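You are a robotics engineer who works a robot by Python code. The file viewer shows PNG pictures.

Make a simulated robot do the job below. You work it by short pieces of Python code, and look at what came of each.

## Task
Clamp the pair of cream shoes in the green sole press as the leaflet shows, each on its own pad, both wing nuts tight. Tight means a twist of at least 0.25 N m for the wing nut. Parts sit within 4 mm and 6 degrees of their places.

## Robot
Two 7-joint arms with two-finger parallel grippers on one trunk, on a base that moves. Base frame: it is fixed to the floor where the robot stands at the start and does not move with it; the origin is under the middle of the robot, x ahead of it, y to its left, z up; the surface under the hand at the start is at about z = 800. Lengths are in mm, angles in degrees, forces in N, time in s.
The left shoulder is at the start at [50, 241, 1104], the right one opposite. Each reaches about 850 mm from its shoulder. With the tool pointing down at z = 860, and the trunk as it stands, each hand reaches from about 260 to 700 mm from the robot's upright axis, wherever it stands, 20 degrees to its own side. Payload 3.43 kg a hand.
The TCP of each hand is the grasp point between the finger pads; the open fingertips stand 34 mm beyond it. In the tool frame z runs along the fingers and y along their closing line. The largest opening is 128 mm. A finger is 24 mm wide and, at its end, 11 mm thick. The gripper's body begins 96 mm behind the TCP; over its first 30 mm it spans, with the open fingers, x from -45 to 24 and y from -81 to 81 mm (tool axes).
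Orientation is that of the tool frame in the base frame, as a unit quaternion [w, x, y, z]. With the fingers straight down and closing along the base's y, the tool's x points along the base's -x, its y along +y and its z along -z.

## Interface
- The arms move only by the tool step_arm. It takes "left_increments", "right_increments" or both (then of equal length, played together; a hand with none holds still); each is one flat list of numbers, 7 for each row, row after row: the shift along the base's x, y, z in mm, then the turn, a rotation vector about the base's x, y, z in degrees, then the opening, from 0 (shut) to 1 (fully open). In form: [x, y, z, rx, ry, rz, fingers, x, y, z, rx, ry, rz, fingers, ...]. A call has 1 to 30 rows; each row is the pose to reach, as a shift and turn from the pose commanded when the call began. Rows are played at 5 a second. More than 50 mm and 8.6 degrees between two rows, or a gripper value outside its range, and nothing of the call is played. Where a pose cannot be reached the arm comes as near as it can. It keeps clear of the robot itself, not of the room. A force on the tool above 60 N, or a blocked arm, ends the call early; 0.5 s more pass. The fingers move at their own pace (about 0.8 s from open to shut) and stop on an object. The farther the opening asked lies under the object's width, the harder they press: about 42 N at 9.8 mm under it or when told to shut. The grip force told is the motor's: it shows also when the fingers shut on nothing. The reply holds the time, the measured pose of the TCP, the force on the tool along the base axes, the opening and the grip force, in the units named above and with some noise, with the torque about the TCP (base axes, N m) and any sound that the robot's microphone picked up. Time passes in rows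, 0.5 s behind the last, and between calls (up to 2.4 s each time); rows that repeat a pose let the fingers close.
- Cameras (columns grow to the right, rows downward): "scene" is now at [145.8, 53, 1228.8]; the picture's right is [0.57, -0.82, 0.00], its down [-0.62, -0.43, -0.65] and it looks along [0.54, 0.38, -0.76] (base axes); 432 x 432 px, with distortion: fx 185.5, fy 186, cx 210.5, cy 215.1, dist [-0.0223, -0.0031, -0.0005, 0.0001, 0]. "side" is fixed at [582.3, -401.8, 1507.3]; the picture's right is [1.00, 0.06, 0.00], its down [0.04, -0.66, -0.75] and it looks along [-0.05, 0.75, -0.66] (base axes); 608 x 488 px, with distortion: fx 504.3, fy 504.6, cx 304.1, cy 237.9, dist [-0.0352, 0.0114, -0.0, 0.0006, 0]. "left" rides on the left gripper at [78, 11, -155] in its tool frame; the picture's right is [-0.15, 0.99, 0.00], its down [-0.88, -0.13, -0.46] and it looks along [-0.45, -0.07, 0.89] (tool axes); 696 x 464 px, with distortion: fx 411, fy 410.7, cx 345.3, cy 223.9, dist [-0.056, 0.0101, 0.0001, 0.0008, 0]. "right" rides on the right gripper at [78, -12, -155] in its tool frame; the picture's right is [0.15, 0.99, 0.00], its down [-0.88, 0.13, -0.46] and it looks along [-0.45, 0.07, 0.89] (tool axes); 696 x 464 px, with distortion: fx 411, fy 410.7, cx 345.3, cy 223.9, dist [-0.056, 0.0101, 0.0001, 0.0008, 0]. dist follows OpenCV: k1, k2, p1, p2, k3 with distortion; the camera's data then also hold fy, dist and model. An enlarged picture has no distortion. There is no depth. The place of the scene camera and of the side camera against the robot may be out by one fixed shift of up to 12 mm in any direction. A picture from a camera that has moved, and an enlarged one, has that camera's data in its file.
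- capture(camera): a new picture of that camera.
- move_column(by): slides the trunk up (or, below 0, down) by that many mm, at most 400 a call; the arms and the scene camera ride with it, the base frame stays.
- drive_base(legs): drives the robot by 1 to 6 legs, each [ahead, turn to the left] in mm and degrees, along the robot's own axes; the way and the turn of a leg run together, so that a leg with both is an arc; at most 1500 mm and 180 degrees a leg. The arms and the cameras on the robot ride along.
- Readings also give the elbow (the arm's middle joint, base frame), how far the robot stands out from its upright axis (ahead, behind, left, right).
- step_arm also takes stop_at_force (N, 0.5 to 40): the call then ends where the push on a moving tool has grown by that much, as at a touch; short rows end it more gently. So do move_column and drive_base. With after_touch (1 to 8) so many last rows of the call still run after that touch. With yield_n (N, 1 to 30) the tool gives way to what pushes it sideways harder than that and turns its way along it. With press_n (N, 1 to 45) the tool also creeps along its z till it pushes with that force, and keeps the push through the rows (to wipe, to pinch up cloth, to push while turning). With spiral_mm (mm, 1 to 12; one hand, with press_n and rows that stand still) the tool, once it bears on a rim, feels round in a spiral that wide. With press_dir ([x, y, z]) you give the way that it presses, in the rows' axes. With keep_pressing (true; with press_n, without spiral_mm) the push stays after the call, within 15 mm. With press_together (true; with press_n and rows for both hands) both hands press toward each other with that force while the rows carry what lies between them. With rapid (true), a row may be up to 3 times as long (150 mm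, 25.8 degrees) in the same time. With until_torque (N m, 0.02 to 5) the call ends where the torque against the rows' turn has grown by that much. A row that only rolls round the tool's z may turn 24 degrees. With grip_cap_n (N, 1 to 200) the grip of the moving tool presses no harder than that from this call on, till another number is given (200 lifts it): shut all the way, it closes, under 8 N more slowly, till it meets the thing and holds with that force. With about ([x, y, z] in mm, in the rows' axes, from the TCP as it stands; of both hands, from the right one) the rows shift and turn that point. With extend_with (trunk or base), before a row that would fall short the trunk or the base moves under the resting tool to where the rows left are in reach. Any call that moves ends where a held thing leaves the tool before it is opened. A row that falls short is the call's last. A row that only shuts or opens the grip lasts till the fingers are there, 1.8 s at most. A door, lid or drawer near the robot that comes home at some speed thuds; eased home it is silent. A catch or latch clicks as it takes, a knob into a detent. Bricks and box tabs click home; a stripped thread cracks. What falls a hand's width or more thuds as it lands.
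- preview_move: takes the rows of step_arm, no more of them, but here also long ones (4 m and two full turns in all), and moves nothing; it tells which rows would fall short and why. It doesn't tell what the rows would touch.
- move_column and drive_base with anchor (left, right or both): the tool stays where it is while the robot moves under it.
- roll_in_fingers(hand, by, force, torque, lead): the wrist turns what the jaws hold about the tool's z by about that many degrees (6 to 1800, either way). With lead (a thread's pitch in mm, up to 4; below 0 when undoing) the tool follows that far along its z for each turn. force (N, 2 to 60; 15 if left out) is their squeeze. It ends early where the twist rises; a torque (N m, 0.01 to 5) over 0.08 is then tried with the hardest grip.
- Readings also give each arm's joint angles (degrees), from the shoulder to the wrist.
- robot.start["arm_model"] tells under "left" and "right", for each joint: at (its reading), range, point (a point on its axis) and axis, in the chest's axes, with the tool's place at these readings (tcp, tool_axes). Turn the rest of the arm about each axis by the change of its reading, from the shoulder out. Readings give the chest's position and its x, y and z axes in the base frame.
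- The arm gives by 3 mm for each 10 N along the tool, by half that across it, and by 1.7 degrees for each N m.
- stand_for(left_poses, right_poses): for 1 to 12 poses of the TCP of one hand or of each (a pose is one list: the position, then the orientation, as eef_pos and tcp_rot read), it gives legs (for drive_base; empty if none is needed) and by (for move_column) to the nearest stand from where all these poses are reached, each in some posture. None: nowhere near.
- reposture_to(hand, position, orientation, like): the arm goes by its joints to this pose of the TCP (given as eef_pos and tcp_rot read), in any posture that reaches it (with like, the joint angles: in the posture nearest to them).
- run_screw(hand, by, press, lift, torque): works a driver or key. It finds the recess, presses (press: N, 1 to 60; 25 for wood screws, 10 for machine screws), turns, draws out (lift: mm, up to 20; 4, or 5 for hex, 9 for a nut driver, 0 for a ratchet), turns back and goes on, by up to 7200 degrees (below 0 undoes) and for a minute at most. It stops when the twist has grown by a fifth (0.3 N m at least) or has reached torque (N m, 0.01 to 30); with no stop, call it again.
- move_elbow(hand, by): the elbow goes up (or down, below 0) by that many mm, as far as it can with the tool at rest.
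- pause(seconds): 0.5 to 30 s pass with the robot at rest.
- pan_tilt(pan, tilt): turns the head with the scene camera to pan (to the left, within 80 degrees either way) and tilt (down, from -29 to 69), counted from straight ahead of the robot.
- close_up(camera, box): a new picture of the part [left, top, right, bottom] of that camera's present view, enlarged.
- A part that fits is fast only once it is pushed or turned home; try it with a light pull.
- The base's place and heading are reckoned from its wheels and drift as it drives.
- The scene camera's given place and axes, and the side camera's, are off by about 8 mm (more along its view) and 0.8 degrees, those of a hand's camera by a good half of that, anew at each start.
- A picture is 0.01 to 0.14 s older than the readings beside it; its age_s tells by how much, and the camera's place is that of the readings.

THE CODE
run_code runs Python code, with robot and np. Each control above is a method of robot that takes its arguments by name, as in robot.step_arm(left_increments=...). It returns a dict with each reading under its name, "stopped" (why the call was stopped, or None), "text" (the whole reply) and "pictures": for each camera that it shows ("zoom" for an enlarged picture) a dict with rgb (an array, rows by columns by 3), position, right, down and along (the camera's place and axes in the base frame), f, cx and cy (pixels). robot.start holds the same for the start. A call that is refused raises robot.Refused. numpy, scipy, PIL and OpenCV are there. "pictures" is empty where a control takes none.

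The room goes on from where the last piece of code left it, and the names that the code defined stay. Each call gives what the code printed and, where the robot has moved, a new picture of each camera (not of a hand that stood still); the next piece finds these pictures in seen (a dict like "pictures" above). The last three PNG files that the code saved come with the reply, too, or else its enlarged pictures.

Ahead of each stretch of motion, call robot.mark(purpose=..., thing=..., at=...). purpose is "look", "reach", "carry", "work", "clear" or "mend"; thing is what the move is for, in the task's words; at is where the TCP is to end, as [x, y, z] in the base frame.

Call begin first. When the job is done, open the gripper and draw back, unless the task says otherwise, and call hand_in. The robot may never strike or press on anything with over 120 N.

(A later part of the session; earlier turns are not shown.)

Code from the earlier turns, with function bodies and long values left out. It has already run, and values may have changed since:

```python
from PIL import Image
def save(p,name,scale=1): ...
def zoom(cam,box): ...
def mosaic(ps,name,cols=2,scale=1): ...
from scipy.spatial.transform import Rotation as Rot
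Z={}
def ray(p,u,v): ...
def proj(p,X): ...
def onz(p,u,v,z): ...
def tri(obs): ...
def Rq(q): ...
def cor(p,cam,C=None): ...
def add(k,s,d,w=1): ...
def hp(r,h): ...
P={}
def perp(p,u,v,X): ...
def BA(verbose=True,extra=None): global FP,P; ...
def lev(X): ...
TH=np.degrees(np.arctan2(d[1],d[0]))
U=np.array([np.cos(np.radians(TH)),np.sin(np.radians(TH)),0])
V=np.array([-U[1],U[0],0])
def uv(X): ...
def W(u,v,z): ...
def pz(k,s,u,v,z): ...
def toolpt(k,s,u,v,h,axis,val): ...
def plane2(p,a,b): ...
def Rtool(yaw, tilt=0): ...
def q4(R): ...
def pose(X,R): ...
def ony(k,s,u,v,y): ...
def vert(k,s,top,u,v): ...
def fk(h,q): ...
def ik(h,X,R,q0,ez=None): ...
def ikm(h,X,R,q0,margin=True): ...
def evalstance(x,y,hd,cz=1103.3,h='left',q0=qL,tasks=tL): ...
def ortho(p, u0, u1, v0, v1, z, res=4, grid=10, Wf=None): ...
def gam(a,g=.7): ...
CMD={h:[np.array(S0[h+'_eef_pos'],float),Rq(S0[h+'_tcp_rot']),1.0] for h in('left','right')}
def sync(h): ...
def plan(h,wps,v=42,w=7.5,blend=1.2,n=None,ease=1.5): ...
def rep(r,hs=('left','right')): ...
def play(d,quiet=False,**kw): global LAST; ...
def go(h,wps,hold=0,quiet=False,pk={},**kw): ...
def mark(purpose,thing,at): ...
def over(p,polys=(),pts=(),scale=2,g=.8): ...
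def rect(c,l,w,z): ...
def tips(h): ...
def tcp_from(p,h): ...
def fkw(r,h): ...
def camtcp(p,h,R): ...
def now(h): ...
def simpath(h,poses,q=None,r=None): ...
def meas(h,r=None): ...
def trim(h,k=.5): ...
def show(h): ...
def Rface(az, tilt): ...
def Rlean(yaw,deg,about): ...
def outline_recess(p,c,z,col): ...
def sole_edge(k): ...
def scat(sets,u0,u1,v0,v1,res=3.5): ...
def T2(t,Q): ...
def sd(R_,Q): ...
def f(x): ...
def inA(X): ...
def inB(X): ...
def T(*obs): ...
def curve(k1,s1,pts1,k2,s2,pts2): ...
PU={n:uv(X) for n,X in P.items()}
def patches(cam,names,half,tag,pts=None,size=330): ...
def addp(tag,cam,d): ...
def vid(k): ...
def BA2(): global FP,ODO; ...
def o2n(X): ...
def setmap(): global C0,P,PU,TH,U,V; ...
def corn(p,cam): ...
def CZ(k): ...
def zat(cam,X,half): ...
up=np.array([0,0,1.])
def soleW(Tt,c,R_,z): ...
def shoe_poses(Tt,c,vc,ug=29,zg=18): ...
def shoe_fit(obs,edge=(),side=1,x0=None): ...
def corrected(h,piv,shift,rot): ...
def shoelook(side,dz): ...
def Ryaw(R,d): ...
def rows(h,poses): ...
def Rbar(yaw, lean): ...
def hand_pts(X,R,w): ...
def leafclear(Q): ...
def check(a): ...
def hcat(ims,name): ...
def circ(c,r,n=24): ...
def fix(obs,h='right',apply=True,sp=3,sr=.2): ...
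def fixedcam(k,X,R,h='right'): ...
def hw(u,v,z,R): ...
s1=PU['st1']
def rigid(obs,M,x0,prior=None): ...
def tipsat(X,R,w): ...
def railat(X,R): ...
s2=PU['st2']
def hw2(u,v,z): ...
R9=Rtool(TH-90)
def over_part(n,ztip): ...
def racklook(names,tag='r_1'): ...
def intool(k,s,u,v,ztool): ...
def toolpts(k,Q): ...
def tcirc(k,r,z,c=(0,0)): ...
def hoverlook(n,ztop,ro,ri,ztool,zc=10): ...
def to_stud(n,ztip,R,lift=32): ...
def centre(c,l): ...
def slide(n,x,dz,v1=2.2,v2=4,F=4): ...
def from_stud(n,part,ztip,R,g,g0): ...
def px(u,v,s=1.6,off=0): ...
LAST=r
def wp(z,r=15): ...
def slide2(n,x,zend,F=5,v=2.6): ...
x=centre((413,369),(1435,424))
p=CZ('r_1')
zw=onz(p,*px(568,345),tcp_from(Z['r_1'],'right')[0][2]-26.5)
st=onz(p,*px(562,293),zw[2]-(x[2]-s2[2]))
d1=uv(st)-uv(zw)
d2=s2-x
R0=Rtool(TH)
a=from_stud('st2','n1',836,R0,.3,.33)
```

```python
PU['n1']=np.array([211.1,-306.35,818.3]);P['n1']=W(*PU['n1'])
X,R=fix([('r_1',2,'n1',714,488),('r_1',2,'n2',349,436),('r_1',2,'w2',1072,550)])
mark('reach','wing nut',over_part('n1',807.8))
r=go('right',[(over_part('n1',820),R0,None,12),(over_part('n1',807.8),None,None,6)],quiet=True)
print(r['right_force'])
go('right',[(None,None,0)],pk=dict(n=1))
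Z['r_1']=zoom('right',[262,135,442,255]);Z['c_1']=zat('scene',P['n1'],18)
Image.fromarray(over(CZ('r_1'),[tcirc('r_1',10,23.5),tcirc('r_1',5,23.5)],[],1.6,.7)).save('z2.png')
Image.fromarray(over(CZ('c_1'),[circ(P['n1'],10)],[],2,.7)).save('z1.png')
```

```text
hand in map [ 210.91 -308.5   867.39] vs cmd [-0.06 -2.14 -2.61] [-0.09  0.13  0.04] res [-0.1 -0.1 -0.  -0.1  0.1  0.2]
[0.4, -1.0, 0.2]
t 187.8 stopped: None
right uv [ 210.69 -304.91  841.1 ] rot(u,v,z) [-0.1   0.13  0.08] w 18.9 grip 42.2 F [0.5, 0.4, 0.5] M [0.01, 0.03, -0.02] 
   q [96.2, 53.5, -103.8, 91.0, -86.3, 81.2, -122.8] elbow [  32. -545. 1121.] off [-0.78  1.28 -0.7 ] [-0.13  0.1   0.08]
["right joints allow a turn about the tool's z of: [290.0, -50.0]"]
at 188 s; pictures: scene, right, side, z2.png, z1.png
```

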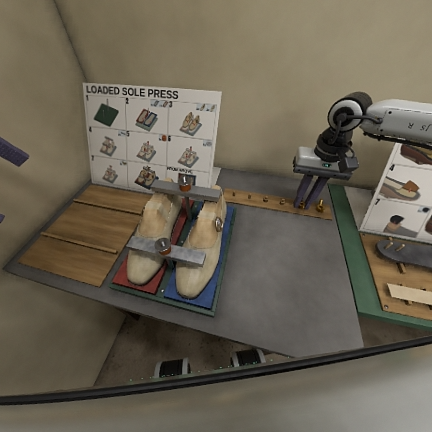

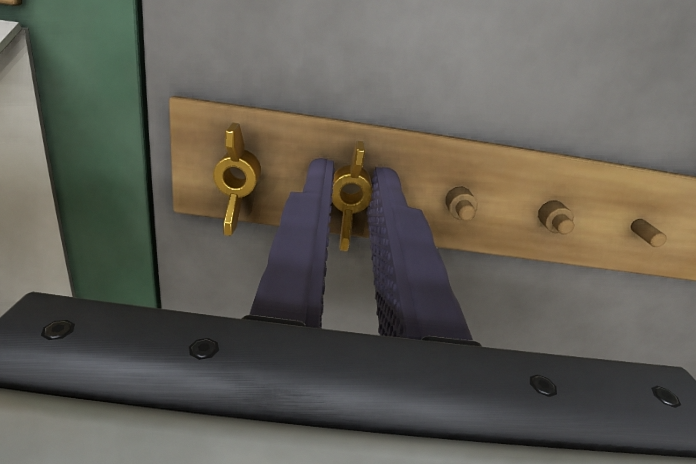

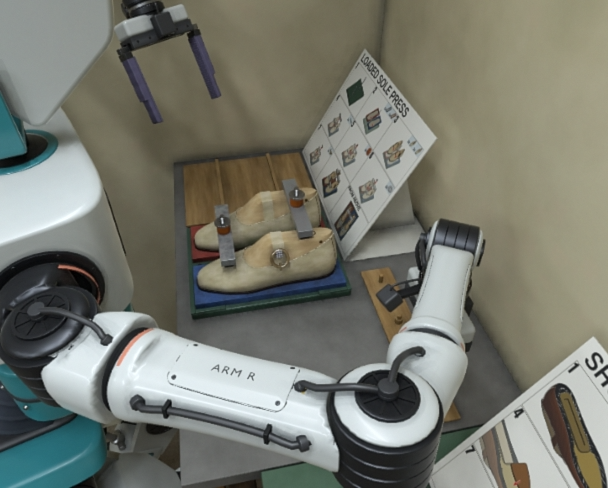

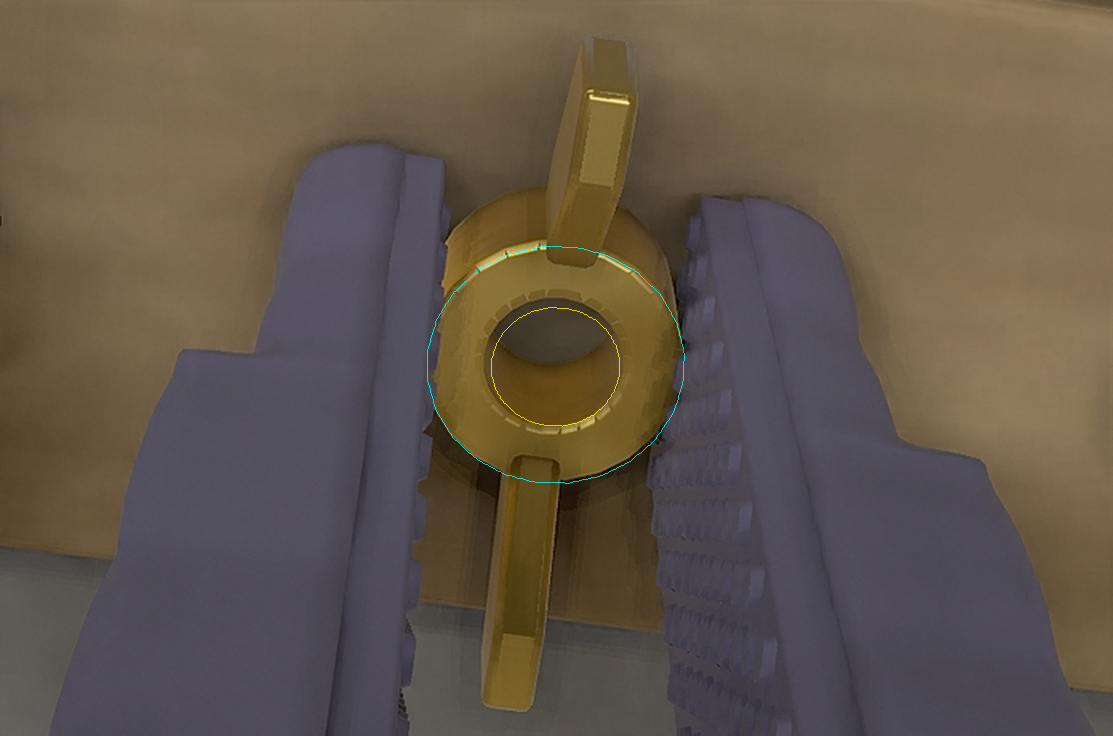

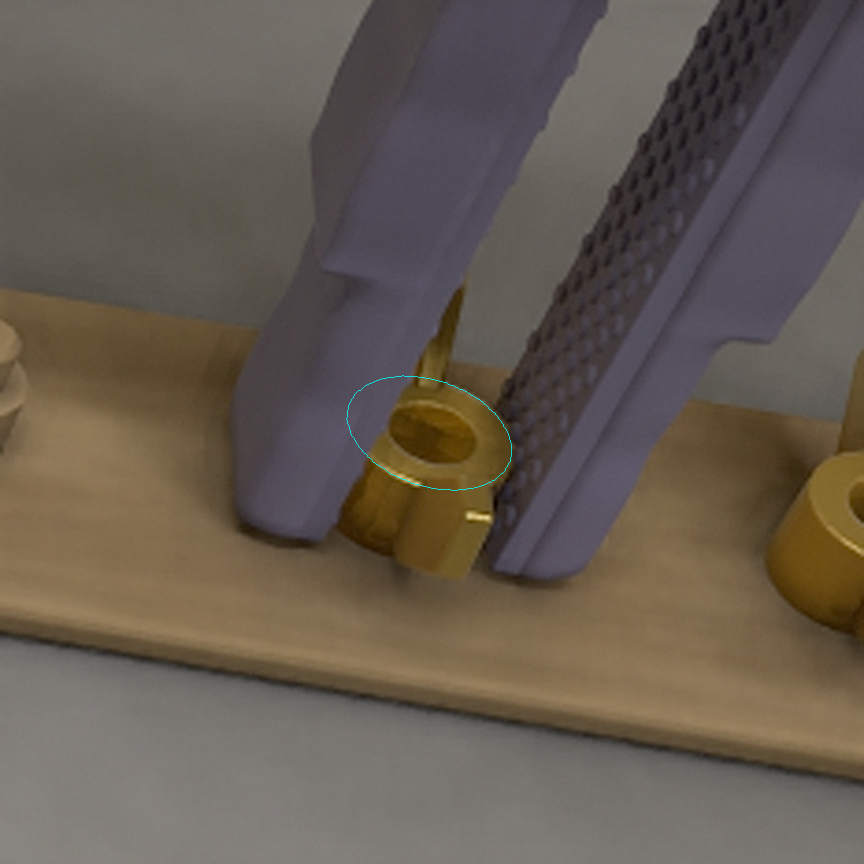

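```python
mark('carry','wing nut',W(s1[0],s1[1],977))
RS=Rtool(TH+45)
c=uv(CMD['right'][0])
r=go('right',[(W(c[0],c[1],c[2]+10),None,None,5)],stop_at_force=10,quiet=True);print(r['stopped'],r['right_force'])
if not r['stopped']:
    zt=s1[2]+9
    a=plan('right',[(W(c[0]-3,c[1]+3,c[2]+40),None,None,22),(W(c[0]-50,-215,965),R0,None,38),(W(20,-100,1006),Rtool(TH+20),None,40),(W(s1[0],-10,zt+34+14),RS,None,34),(W(s1[0],s1[1],zt+34),None,None,9)])
    if check(a): play({'right':a})
def nutlook(n,ztop,zc=4):
    X=P[n];Z['c_1']=zat('scene',X+up*zc,24);Z['l_1']=zat('left',X+up*zc,64);Z['r_1']=zoom('right',[272,135,432,255])
    c=X*[1,1,0]+up*ztop;pl=[circ(c,10),circ(c,5.4)]
    hcat([over(CZ('c_1'),pl,[X],2,.7),over(CZ('l_1'),pl,[X],1.6,.7)],'z1.png')
    Image.fromarray(over(CZ('r_1'),[tcirc('r_1',10,23.5),tcirc('r_1',5.4,23.5)],[],1.8,.7)).save('z2.png')
nutlook('st1',s1[2]+9+10.5)
```

```text
None [0.6, -0.4, 0.3]
leaflet 155 wall 99.7 lowest 826.0
t 192.6 stopped: None
right uv [-71.4    1.01 976.8 ] rot(u,v,z) [ 0.35 -0.05 44.84] w 18.9 grip 41.8 F [-0.8, -0.5, 0.3] M [0.01, -0.03, -0.01] 
   q [109.2, 2.3, -89.1, 96.2, -70.9, 89.3, -110.5] elbow [  34. -280. 1209.] off [-1.47  0.68 -0.2 ] [ 0.3   0.17 -0.16]
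["right joints allow a turn about the tool's z of: [310.0, -60.0]"]
z1.png offsets [0, 864] width 1977
at 193 s; pictures: scene, right, side, z1.png, z2.png
```

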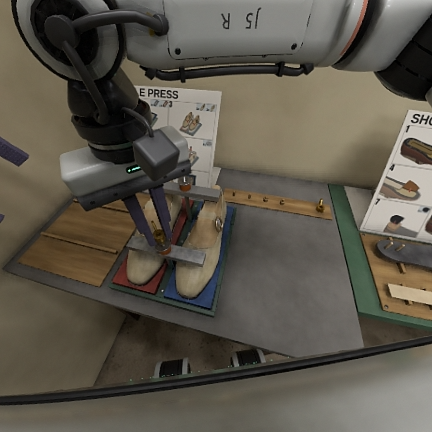

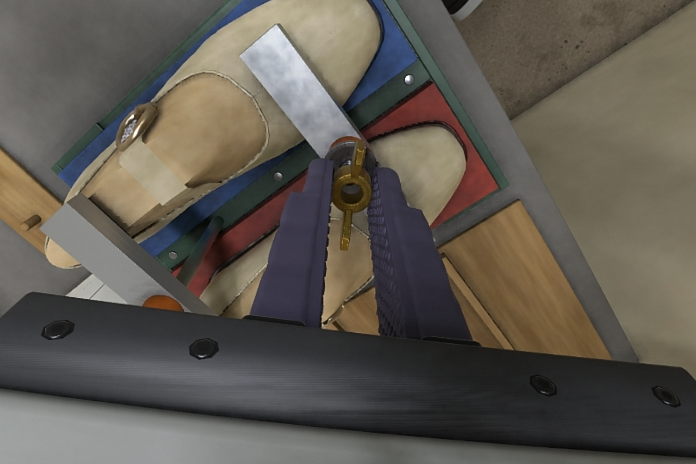

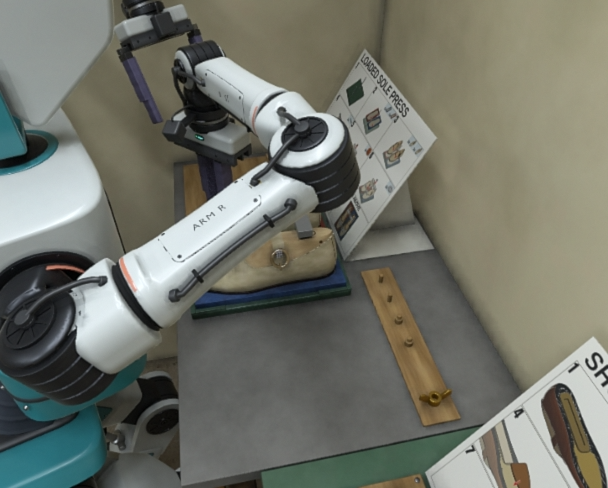

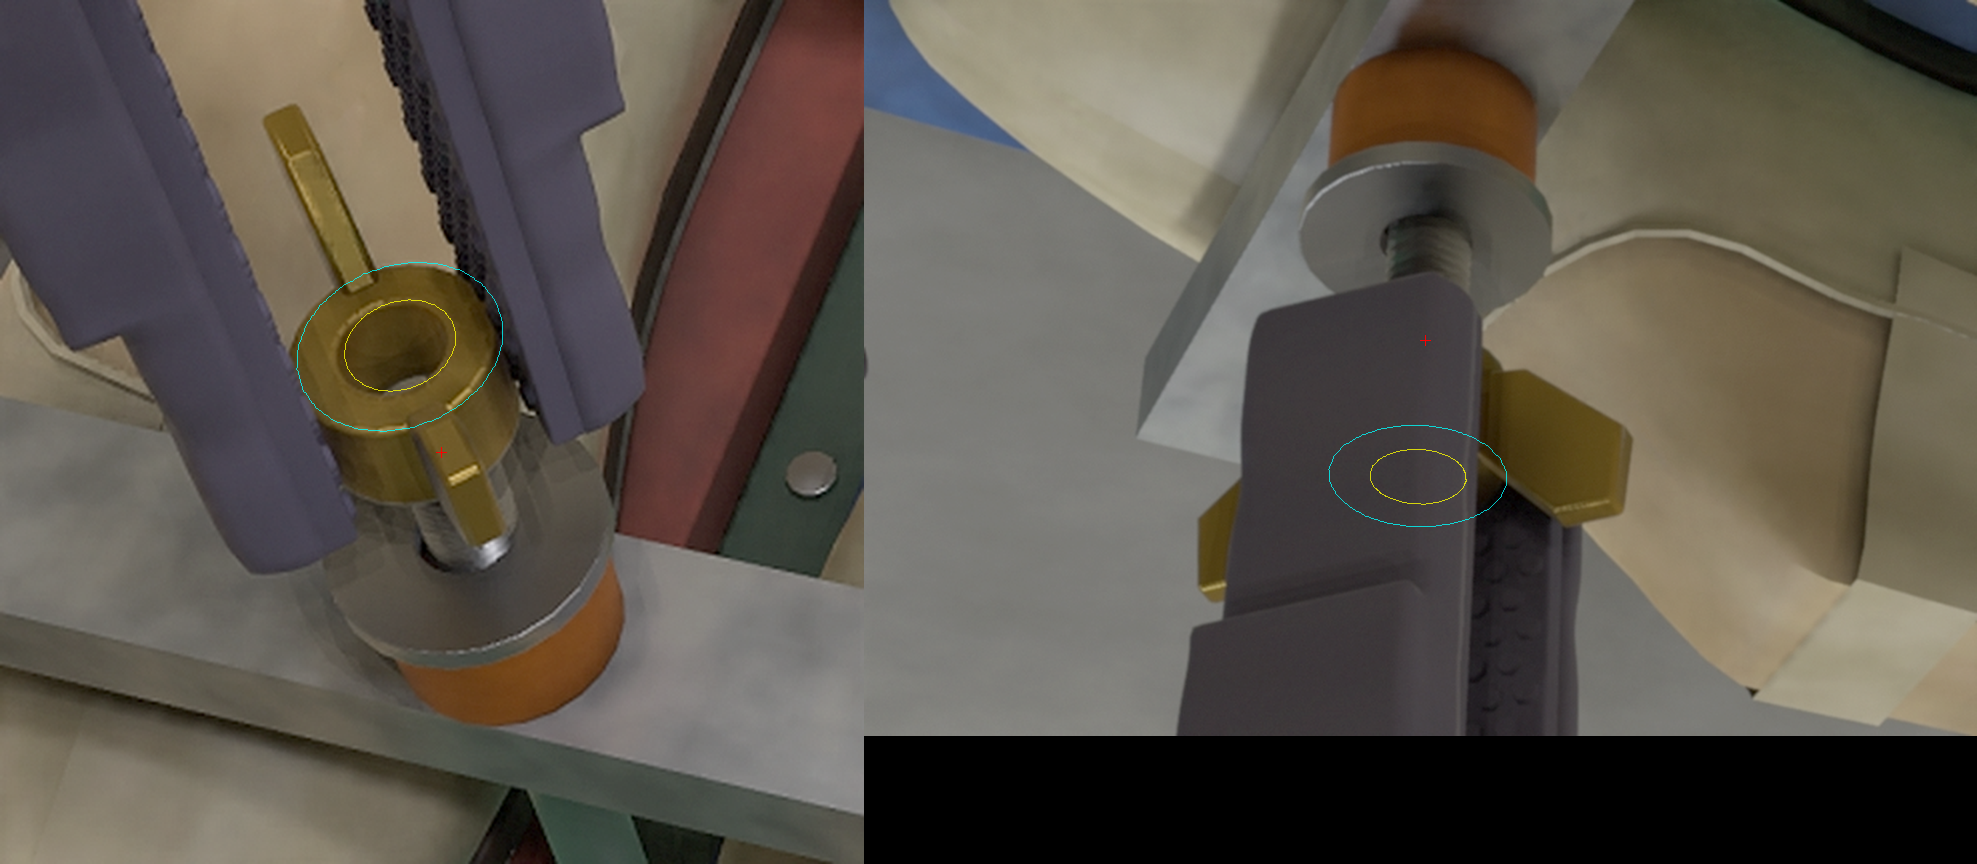

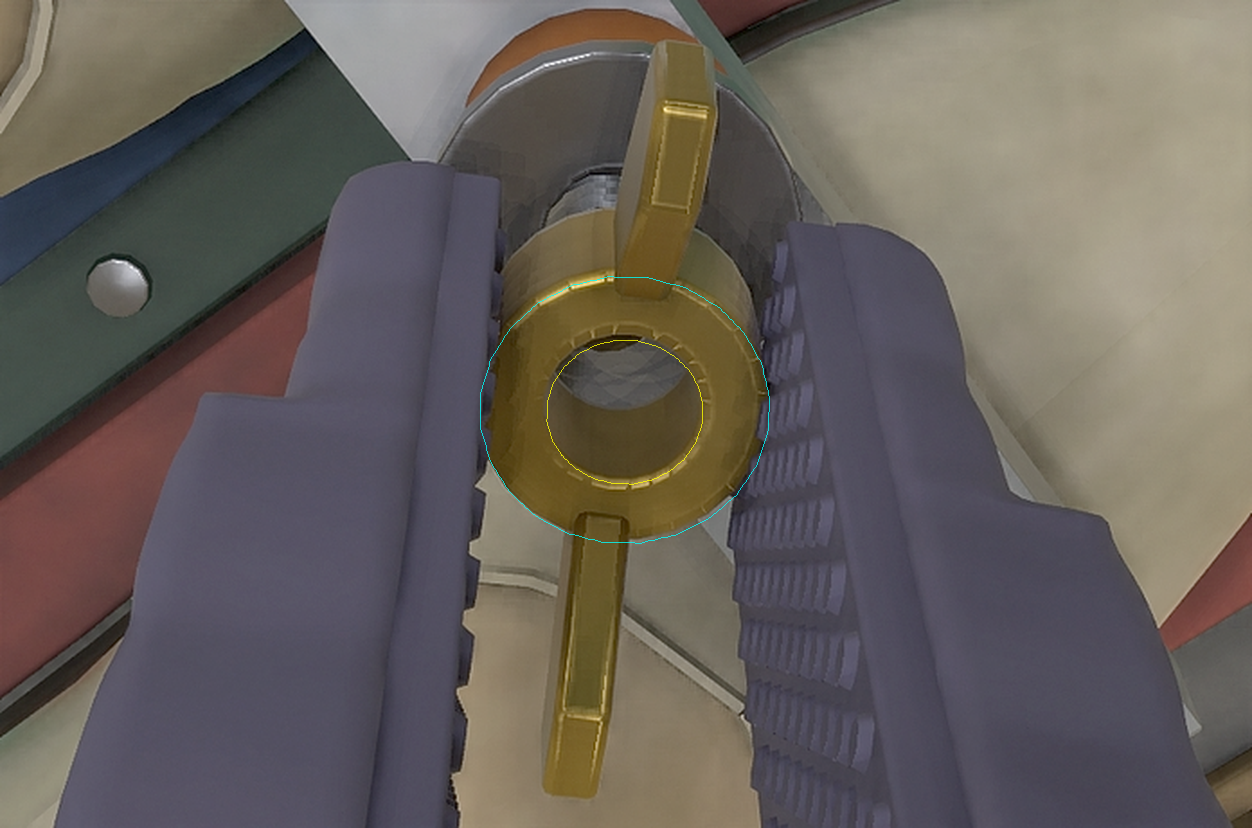

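```python
A,e=T(('c_1',2,283,113),('l_1',1.6,1619-864,513));print(uv(A),e)
B,e=T(('c_1',2,463,473),('l_1',1.6,1206-864,592));print(uv(B),e)
M=(A+B)/2;print('mid',uv(M),'span',np.linalg.norm(A-B),'tilt',np.degrees(np.arcsin((A-B)[2]/np.linalg.norm(A-B))))
print('top by scene',uv(onz(CZ('c_1'),*px(394,350,2),M[2]-11)))
p=CZ('r_1');zn=onz(p,*px(623,409,1.8),tcp_from(Z['r_1'],'right')[0][2]-23.5)
for nm,c,z in [('washer',(626,218),920.3),('stud',(613,291),934)]:
    print(nm,uv(onz(p,*px(*c,1.8),zn[2]-(M[2]-11-z)))-uv(zn))
print(s1)
```

```text
[-53.18  17.43 964.61] [0.3, 0.3]
[-88.3  -16.69 963.96] [0.3, 0.3]
mid [-70.74   0.37 964.29] span 48.97221618333754 tilt 0.7593352617219022
top by scene [-70.72   0.43 953.29]
washer [ -1.87  -1.33 -32.99]
stud [ -0.39  -1.32 -19.29]
[-70.15  -0.03 934.  ]
at 193 s; pictures: none, as the robot has not moved
```

```python
z0=meas('right')[0][2];X=CMD['right'][0]+U*.5-V*.5
r=go('right',[(X-up*2,None,None,2.),(X-up*14,None,None,1.8)],stop_at_force=4)
zt=953.3-(z0-meas('right')[0][2]);print('nut top',zt)
nutlook('st1',zt)
```

```text
t 194.6 stopped: None
right uv [-70.5    0.87 962.9 ] rot(u,v,z) [ 0.35 -0.05 44.78] w 18.9 grip 42.1 F [0.7, -0.4, 0.3] M [-0.02, 0.02, -0.01] 
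   q [108.0, 2.4, -90.3, 97.1, -72.3, 88.1, -110.1] elbow [  41. -283. 1203.] off [-1.19  1.13 -0.1 ] [ 0.3   0.17 -0.22]
["right joints allow a turn about the tool's z of: [320.0, -60.0]"]
nut top 940.154646636102
z1.png offsets [0, 864] width 1977
at 195 s; pictures: scene, right, side, z1.png, z2.png
```

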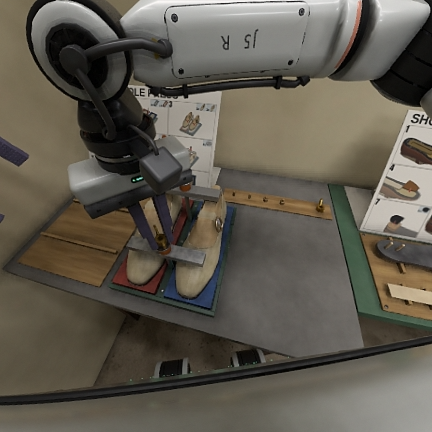

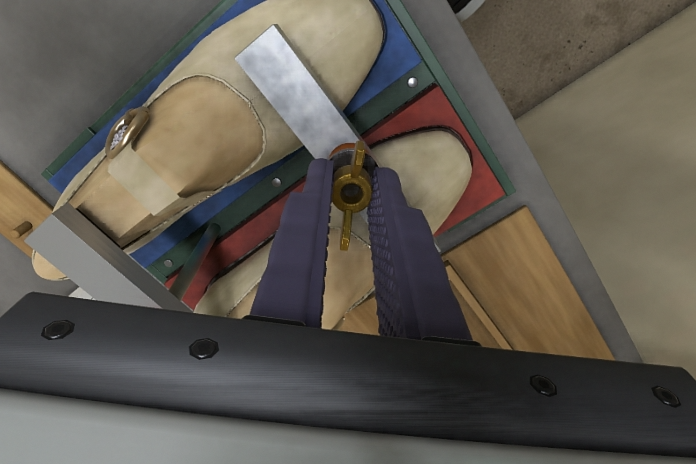

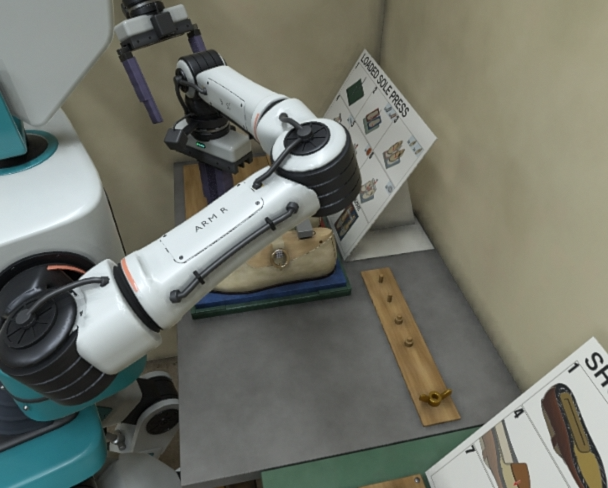

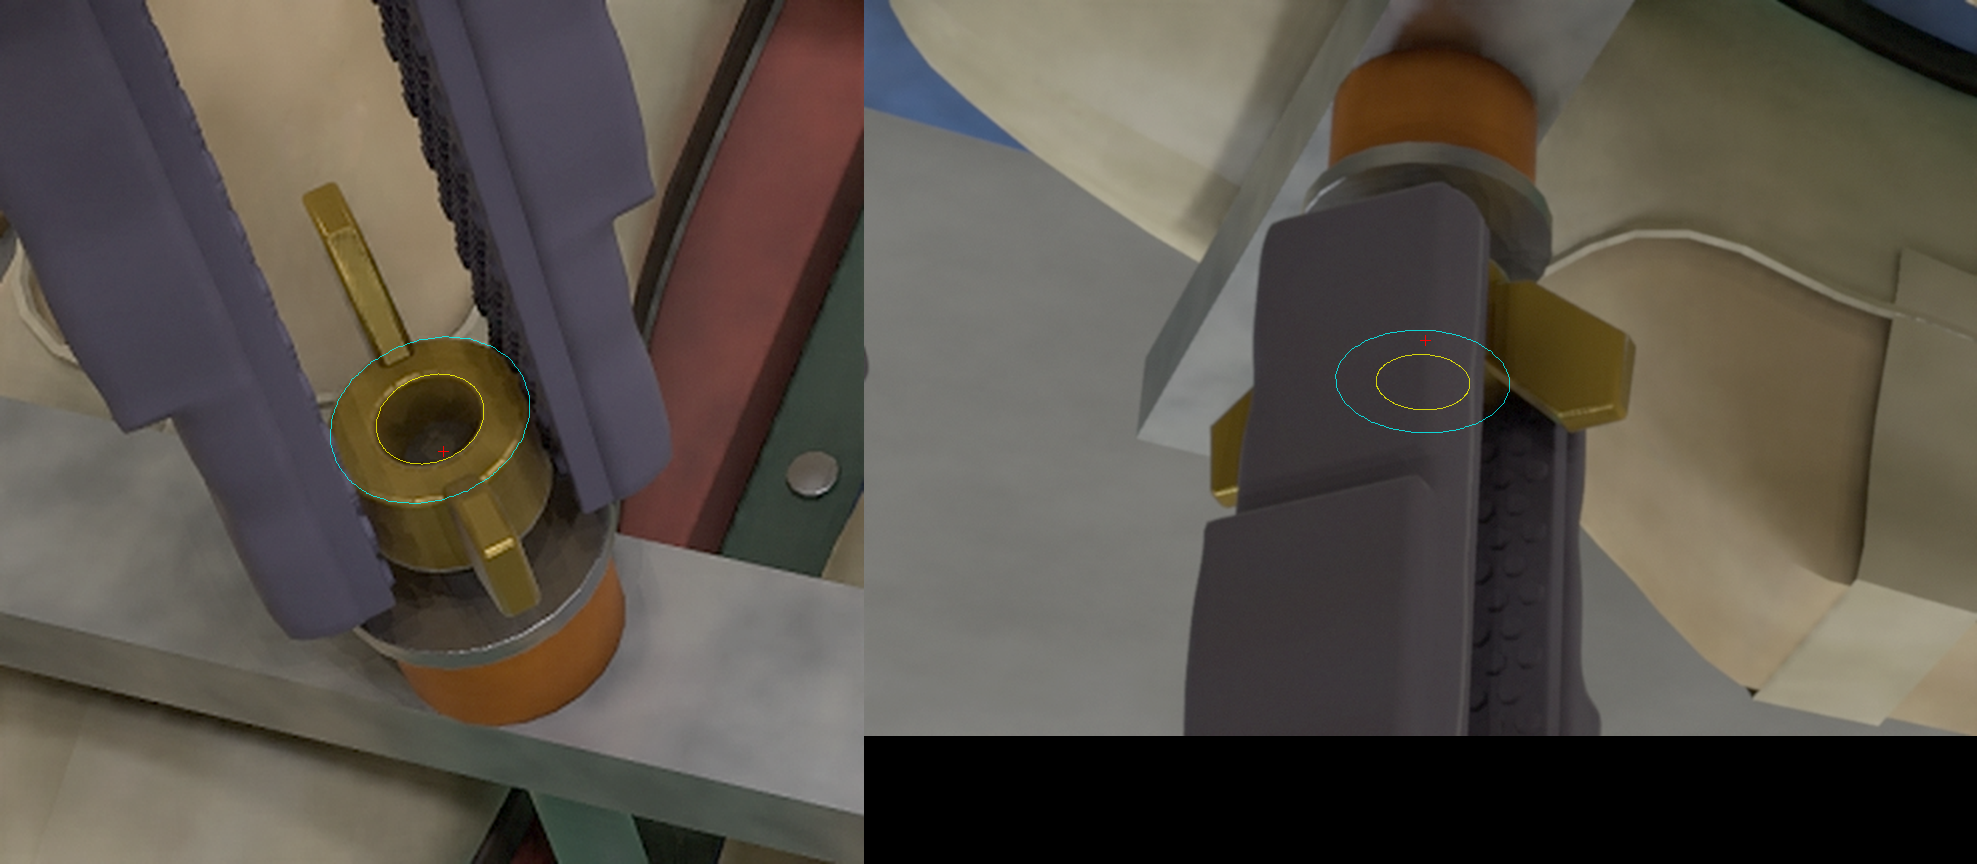

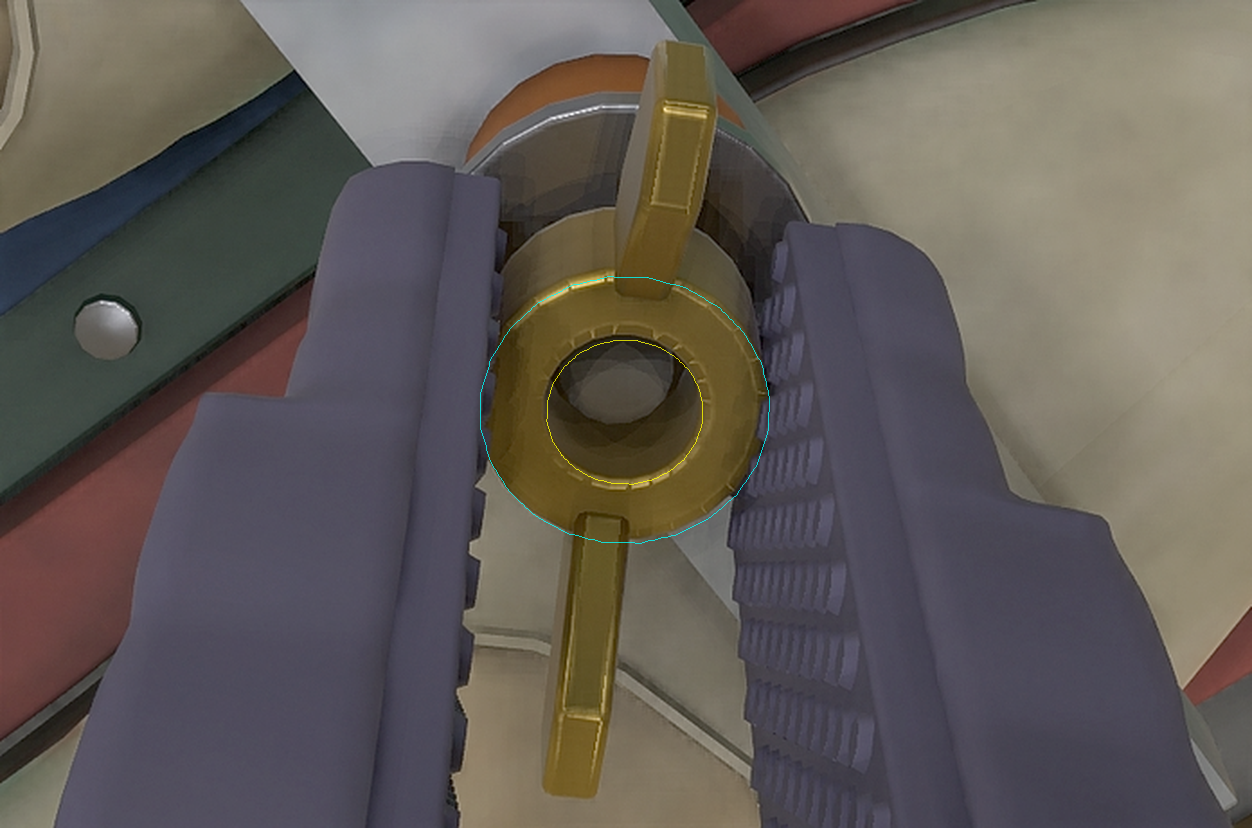

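```python
z0=meas('right')[0][2];X=CMD['right'][0].copy();zt=939.8
r=go('right',[(X-up*6.5,None,None,1.3)],stop_at_force=3.5)
zt=zt-(z0-meas('right')[0][2]);print('nut top',zt)
nutlook('st1',zt)
```

```text
t 195.7 stopped: stopped in row 3 (right hand): the force on the tool changed by as much as was asked; the commanded pose now lies on the row's line, as far along as the tool got
right uv [-70.46   0.65 960.3 ] rot(u,v,z) [ 0.    0.   44.84] w 18.9 grip 42.8 F [1.0, -1.1, 0.5] M [-0.08, 0.01, 0.03] 
   q [107.9, 2.3, -90.4, 97.0, -72.3, 88.2, -110.1] elbow [  39. -280. 1202.] off [ 0.29  0.86 -0.5 ] [-0.01 -0.01  0.06]
["right joints allow a turn about the tool's z of: [320.0, -60.0]", "stopped in row 3 (right hand): the force on the tool changed by as much as was asked; the commanded pose now lies on the row's line, as far along as the tool got"]
nut top 937.0303470509693
z1.png offsets [0, 864] width 1977
at 196 s; pictures: scene, side, z1.png, z2.png
```

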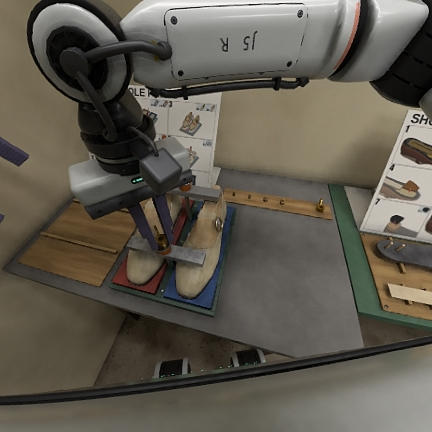

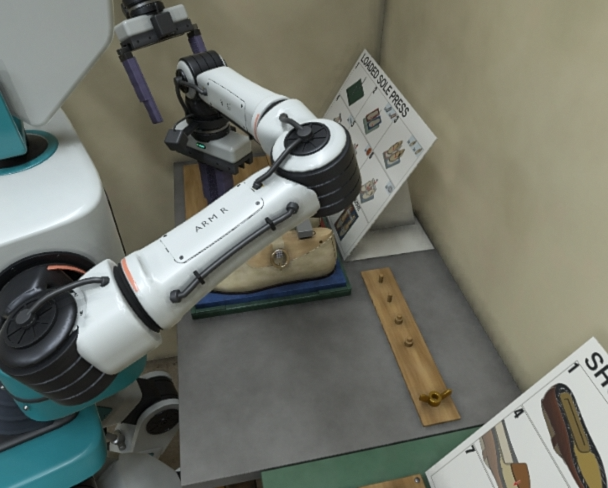

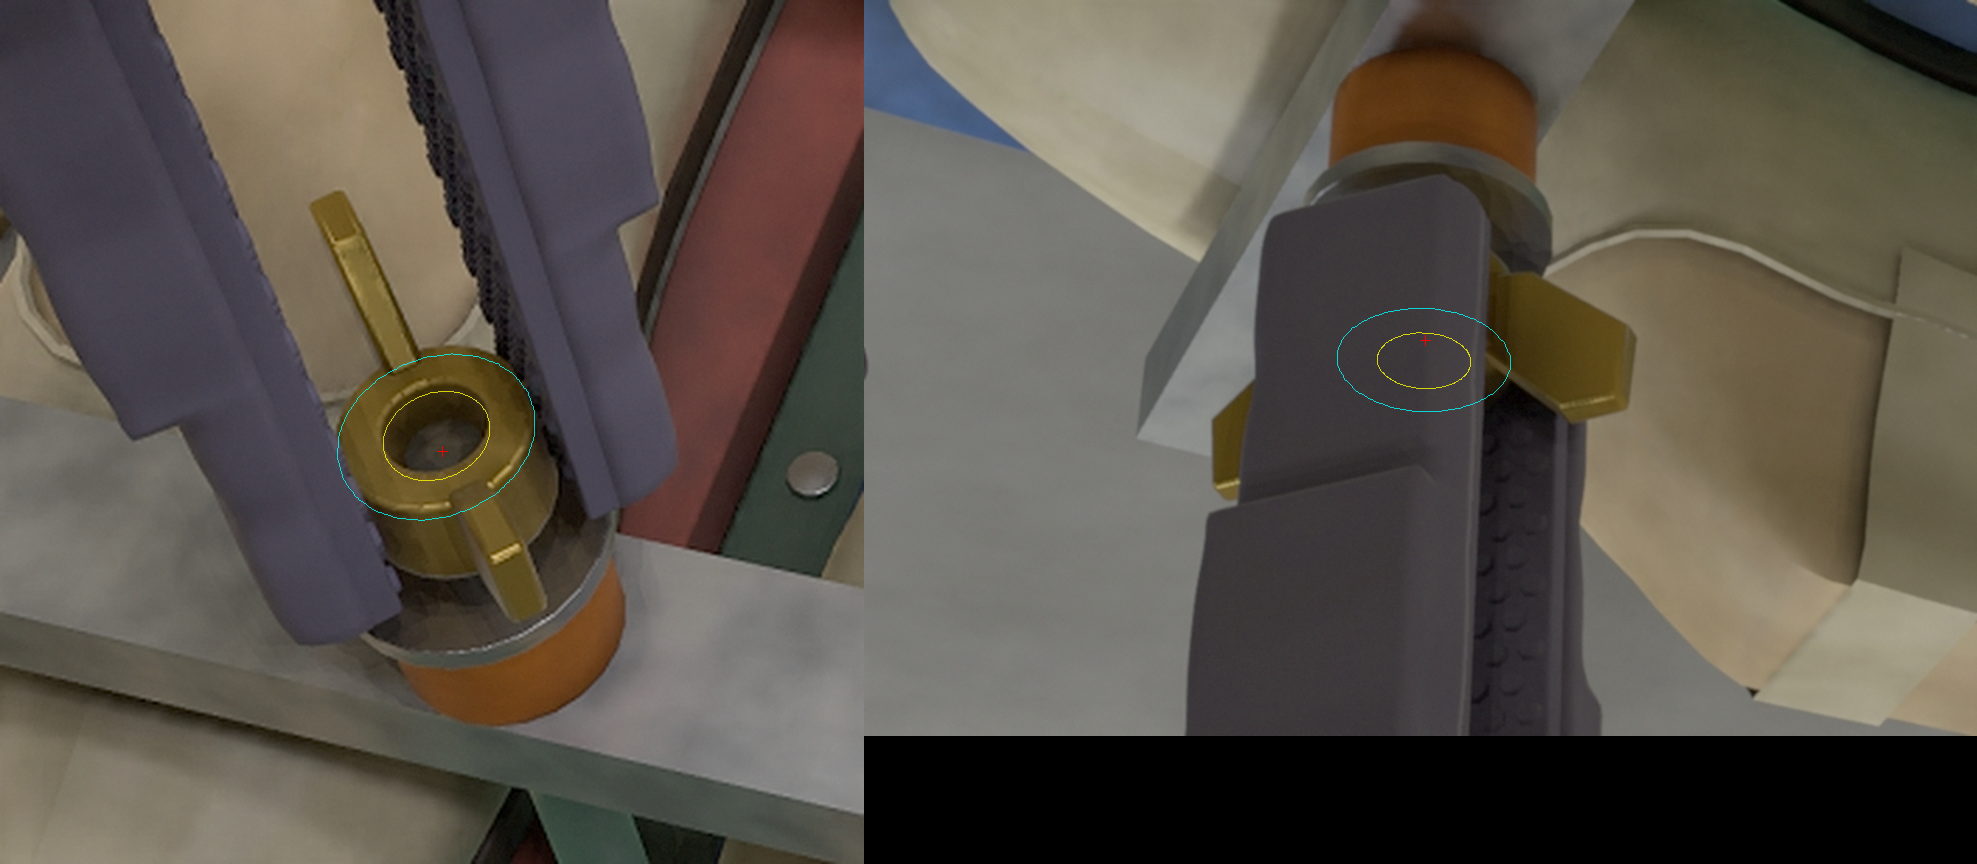

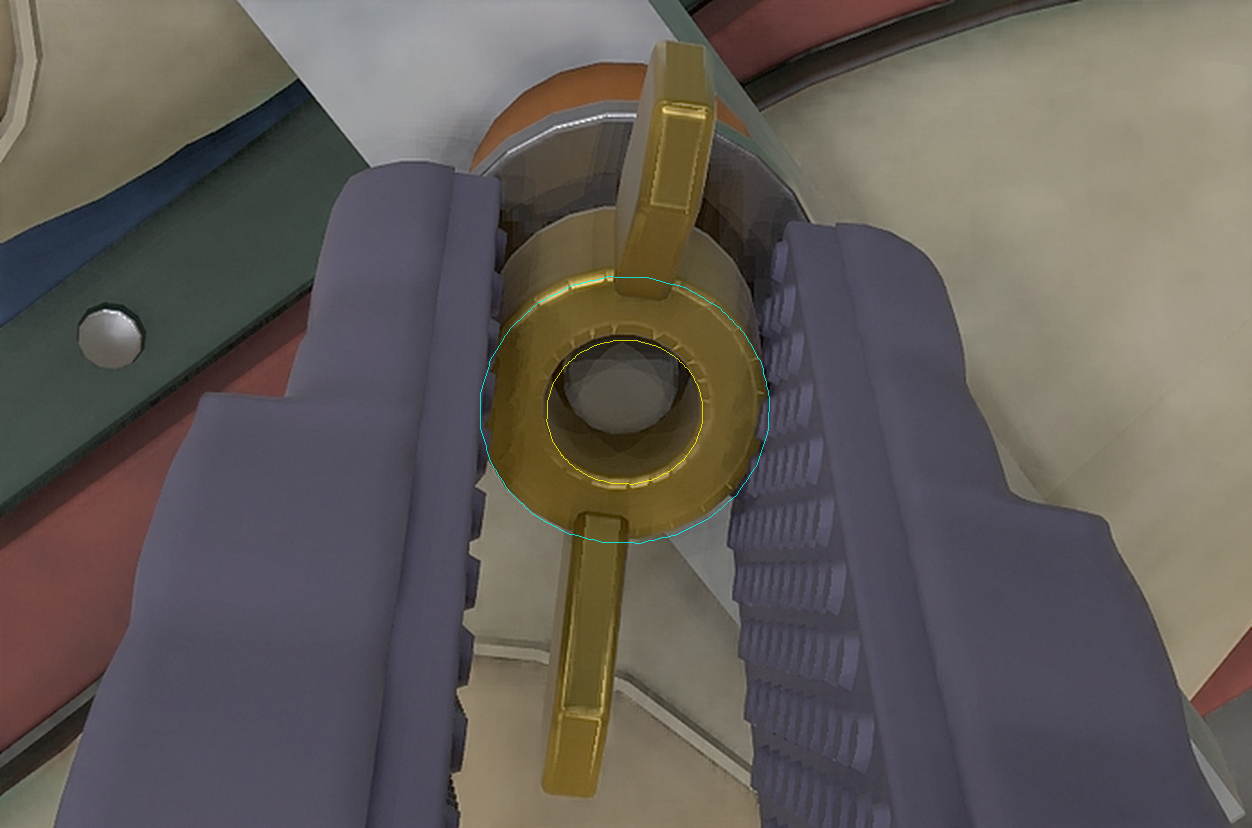

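```python
def yawnow():
    e=meas('right')[1].apply([-1,0,0]);y=np.degrees(np.arctan2(e[1],e[0]))-TH
    return y-360 if y>100 else y
def turn(deg,rate=22.5,g=0,dz=0,hold=0,**kw):
    global LAST
    n=int(np.ceil(abs(deg)/rate-1e-6));rw=[]
    for i in list(range(1,n+1))+[n]*hold: rw+=[0,0,dz*i/n,0,0,deg*i/n,g]
    r=robot.step_arm(right_increments=[float(a) for a in rw],**kw);LAST=r
    CMD['right']=[CMD['right'][0]+up*dz,Ryaw(CMD['right'][1],deg),g]
    if r['stopped']: sync('right')
    return r
def brief(r,tag=''):
    p,R,w=hp(r,'right');ex=[l for l in r['text'].split('\n') if not l.startswith(('clock','left_','right','trunk','robot x','stands','chest','head'))]
    print(tag,r['clock'],'uv',uv(p),'yaw %.1f'%yawnow(),'w',w,'F',r['right_force'],'M',r['right_moment'],ex)
mark('work','wing nut',W(s1[0],s1[1],961))
r=turn(-225,15,press_n=4,until_torque=.25);rep(r,['right'])
nutlook('st1',937.7)
```

```text
t 199.2 stopped: None
right uv [-70.34  -0.42 959.7 ] rot(u,v,z) [  0.2    0.15 179.96] w 18.9 grip 42.0 F [-0.1, -3.1, 2.4] M [-0.05, 0.14, 0.06] 
   q [131.3, -2.7, -113.0, 96.9, -47.6, 66.6, 102.1] elbow [ -26. -278. 1302.] off [ 0.69 -0.14 -1.1 ] [-0.11  0.1   0.19]
["right joints allow a turn about the tool's z of: [90.0, -290.0]"]
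z1.png offsets [0, 864] width 1977
at 199 s; pictures: scene, right, side, z1.png, z2.png
```

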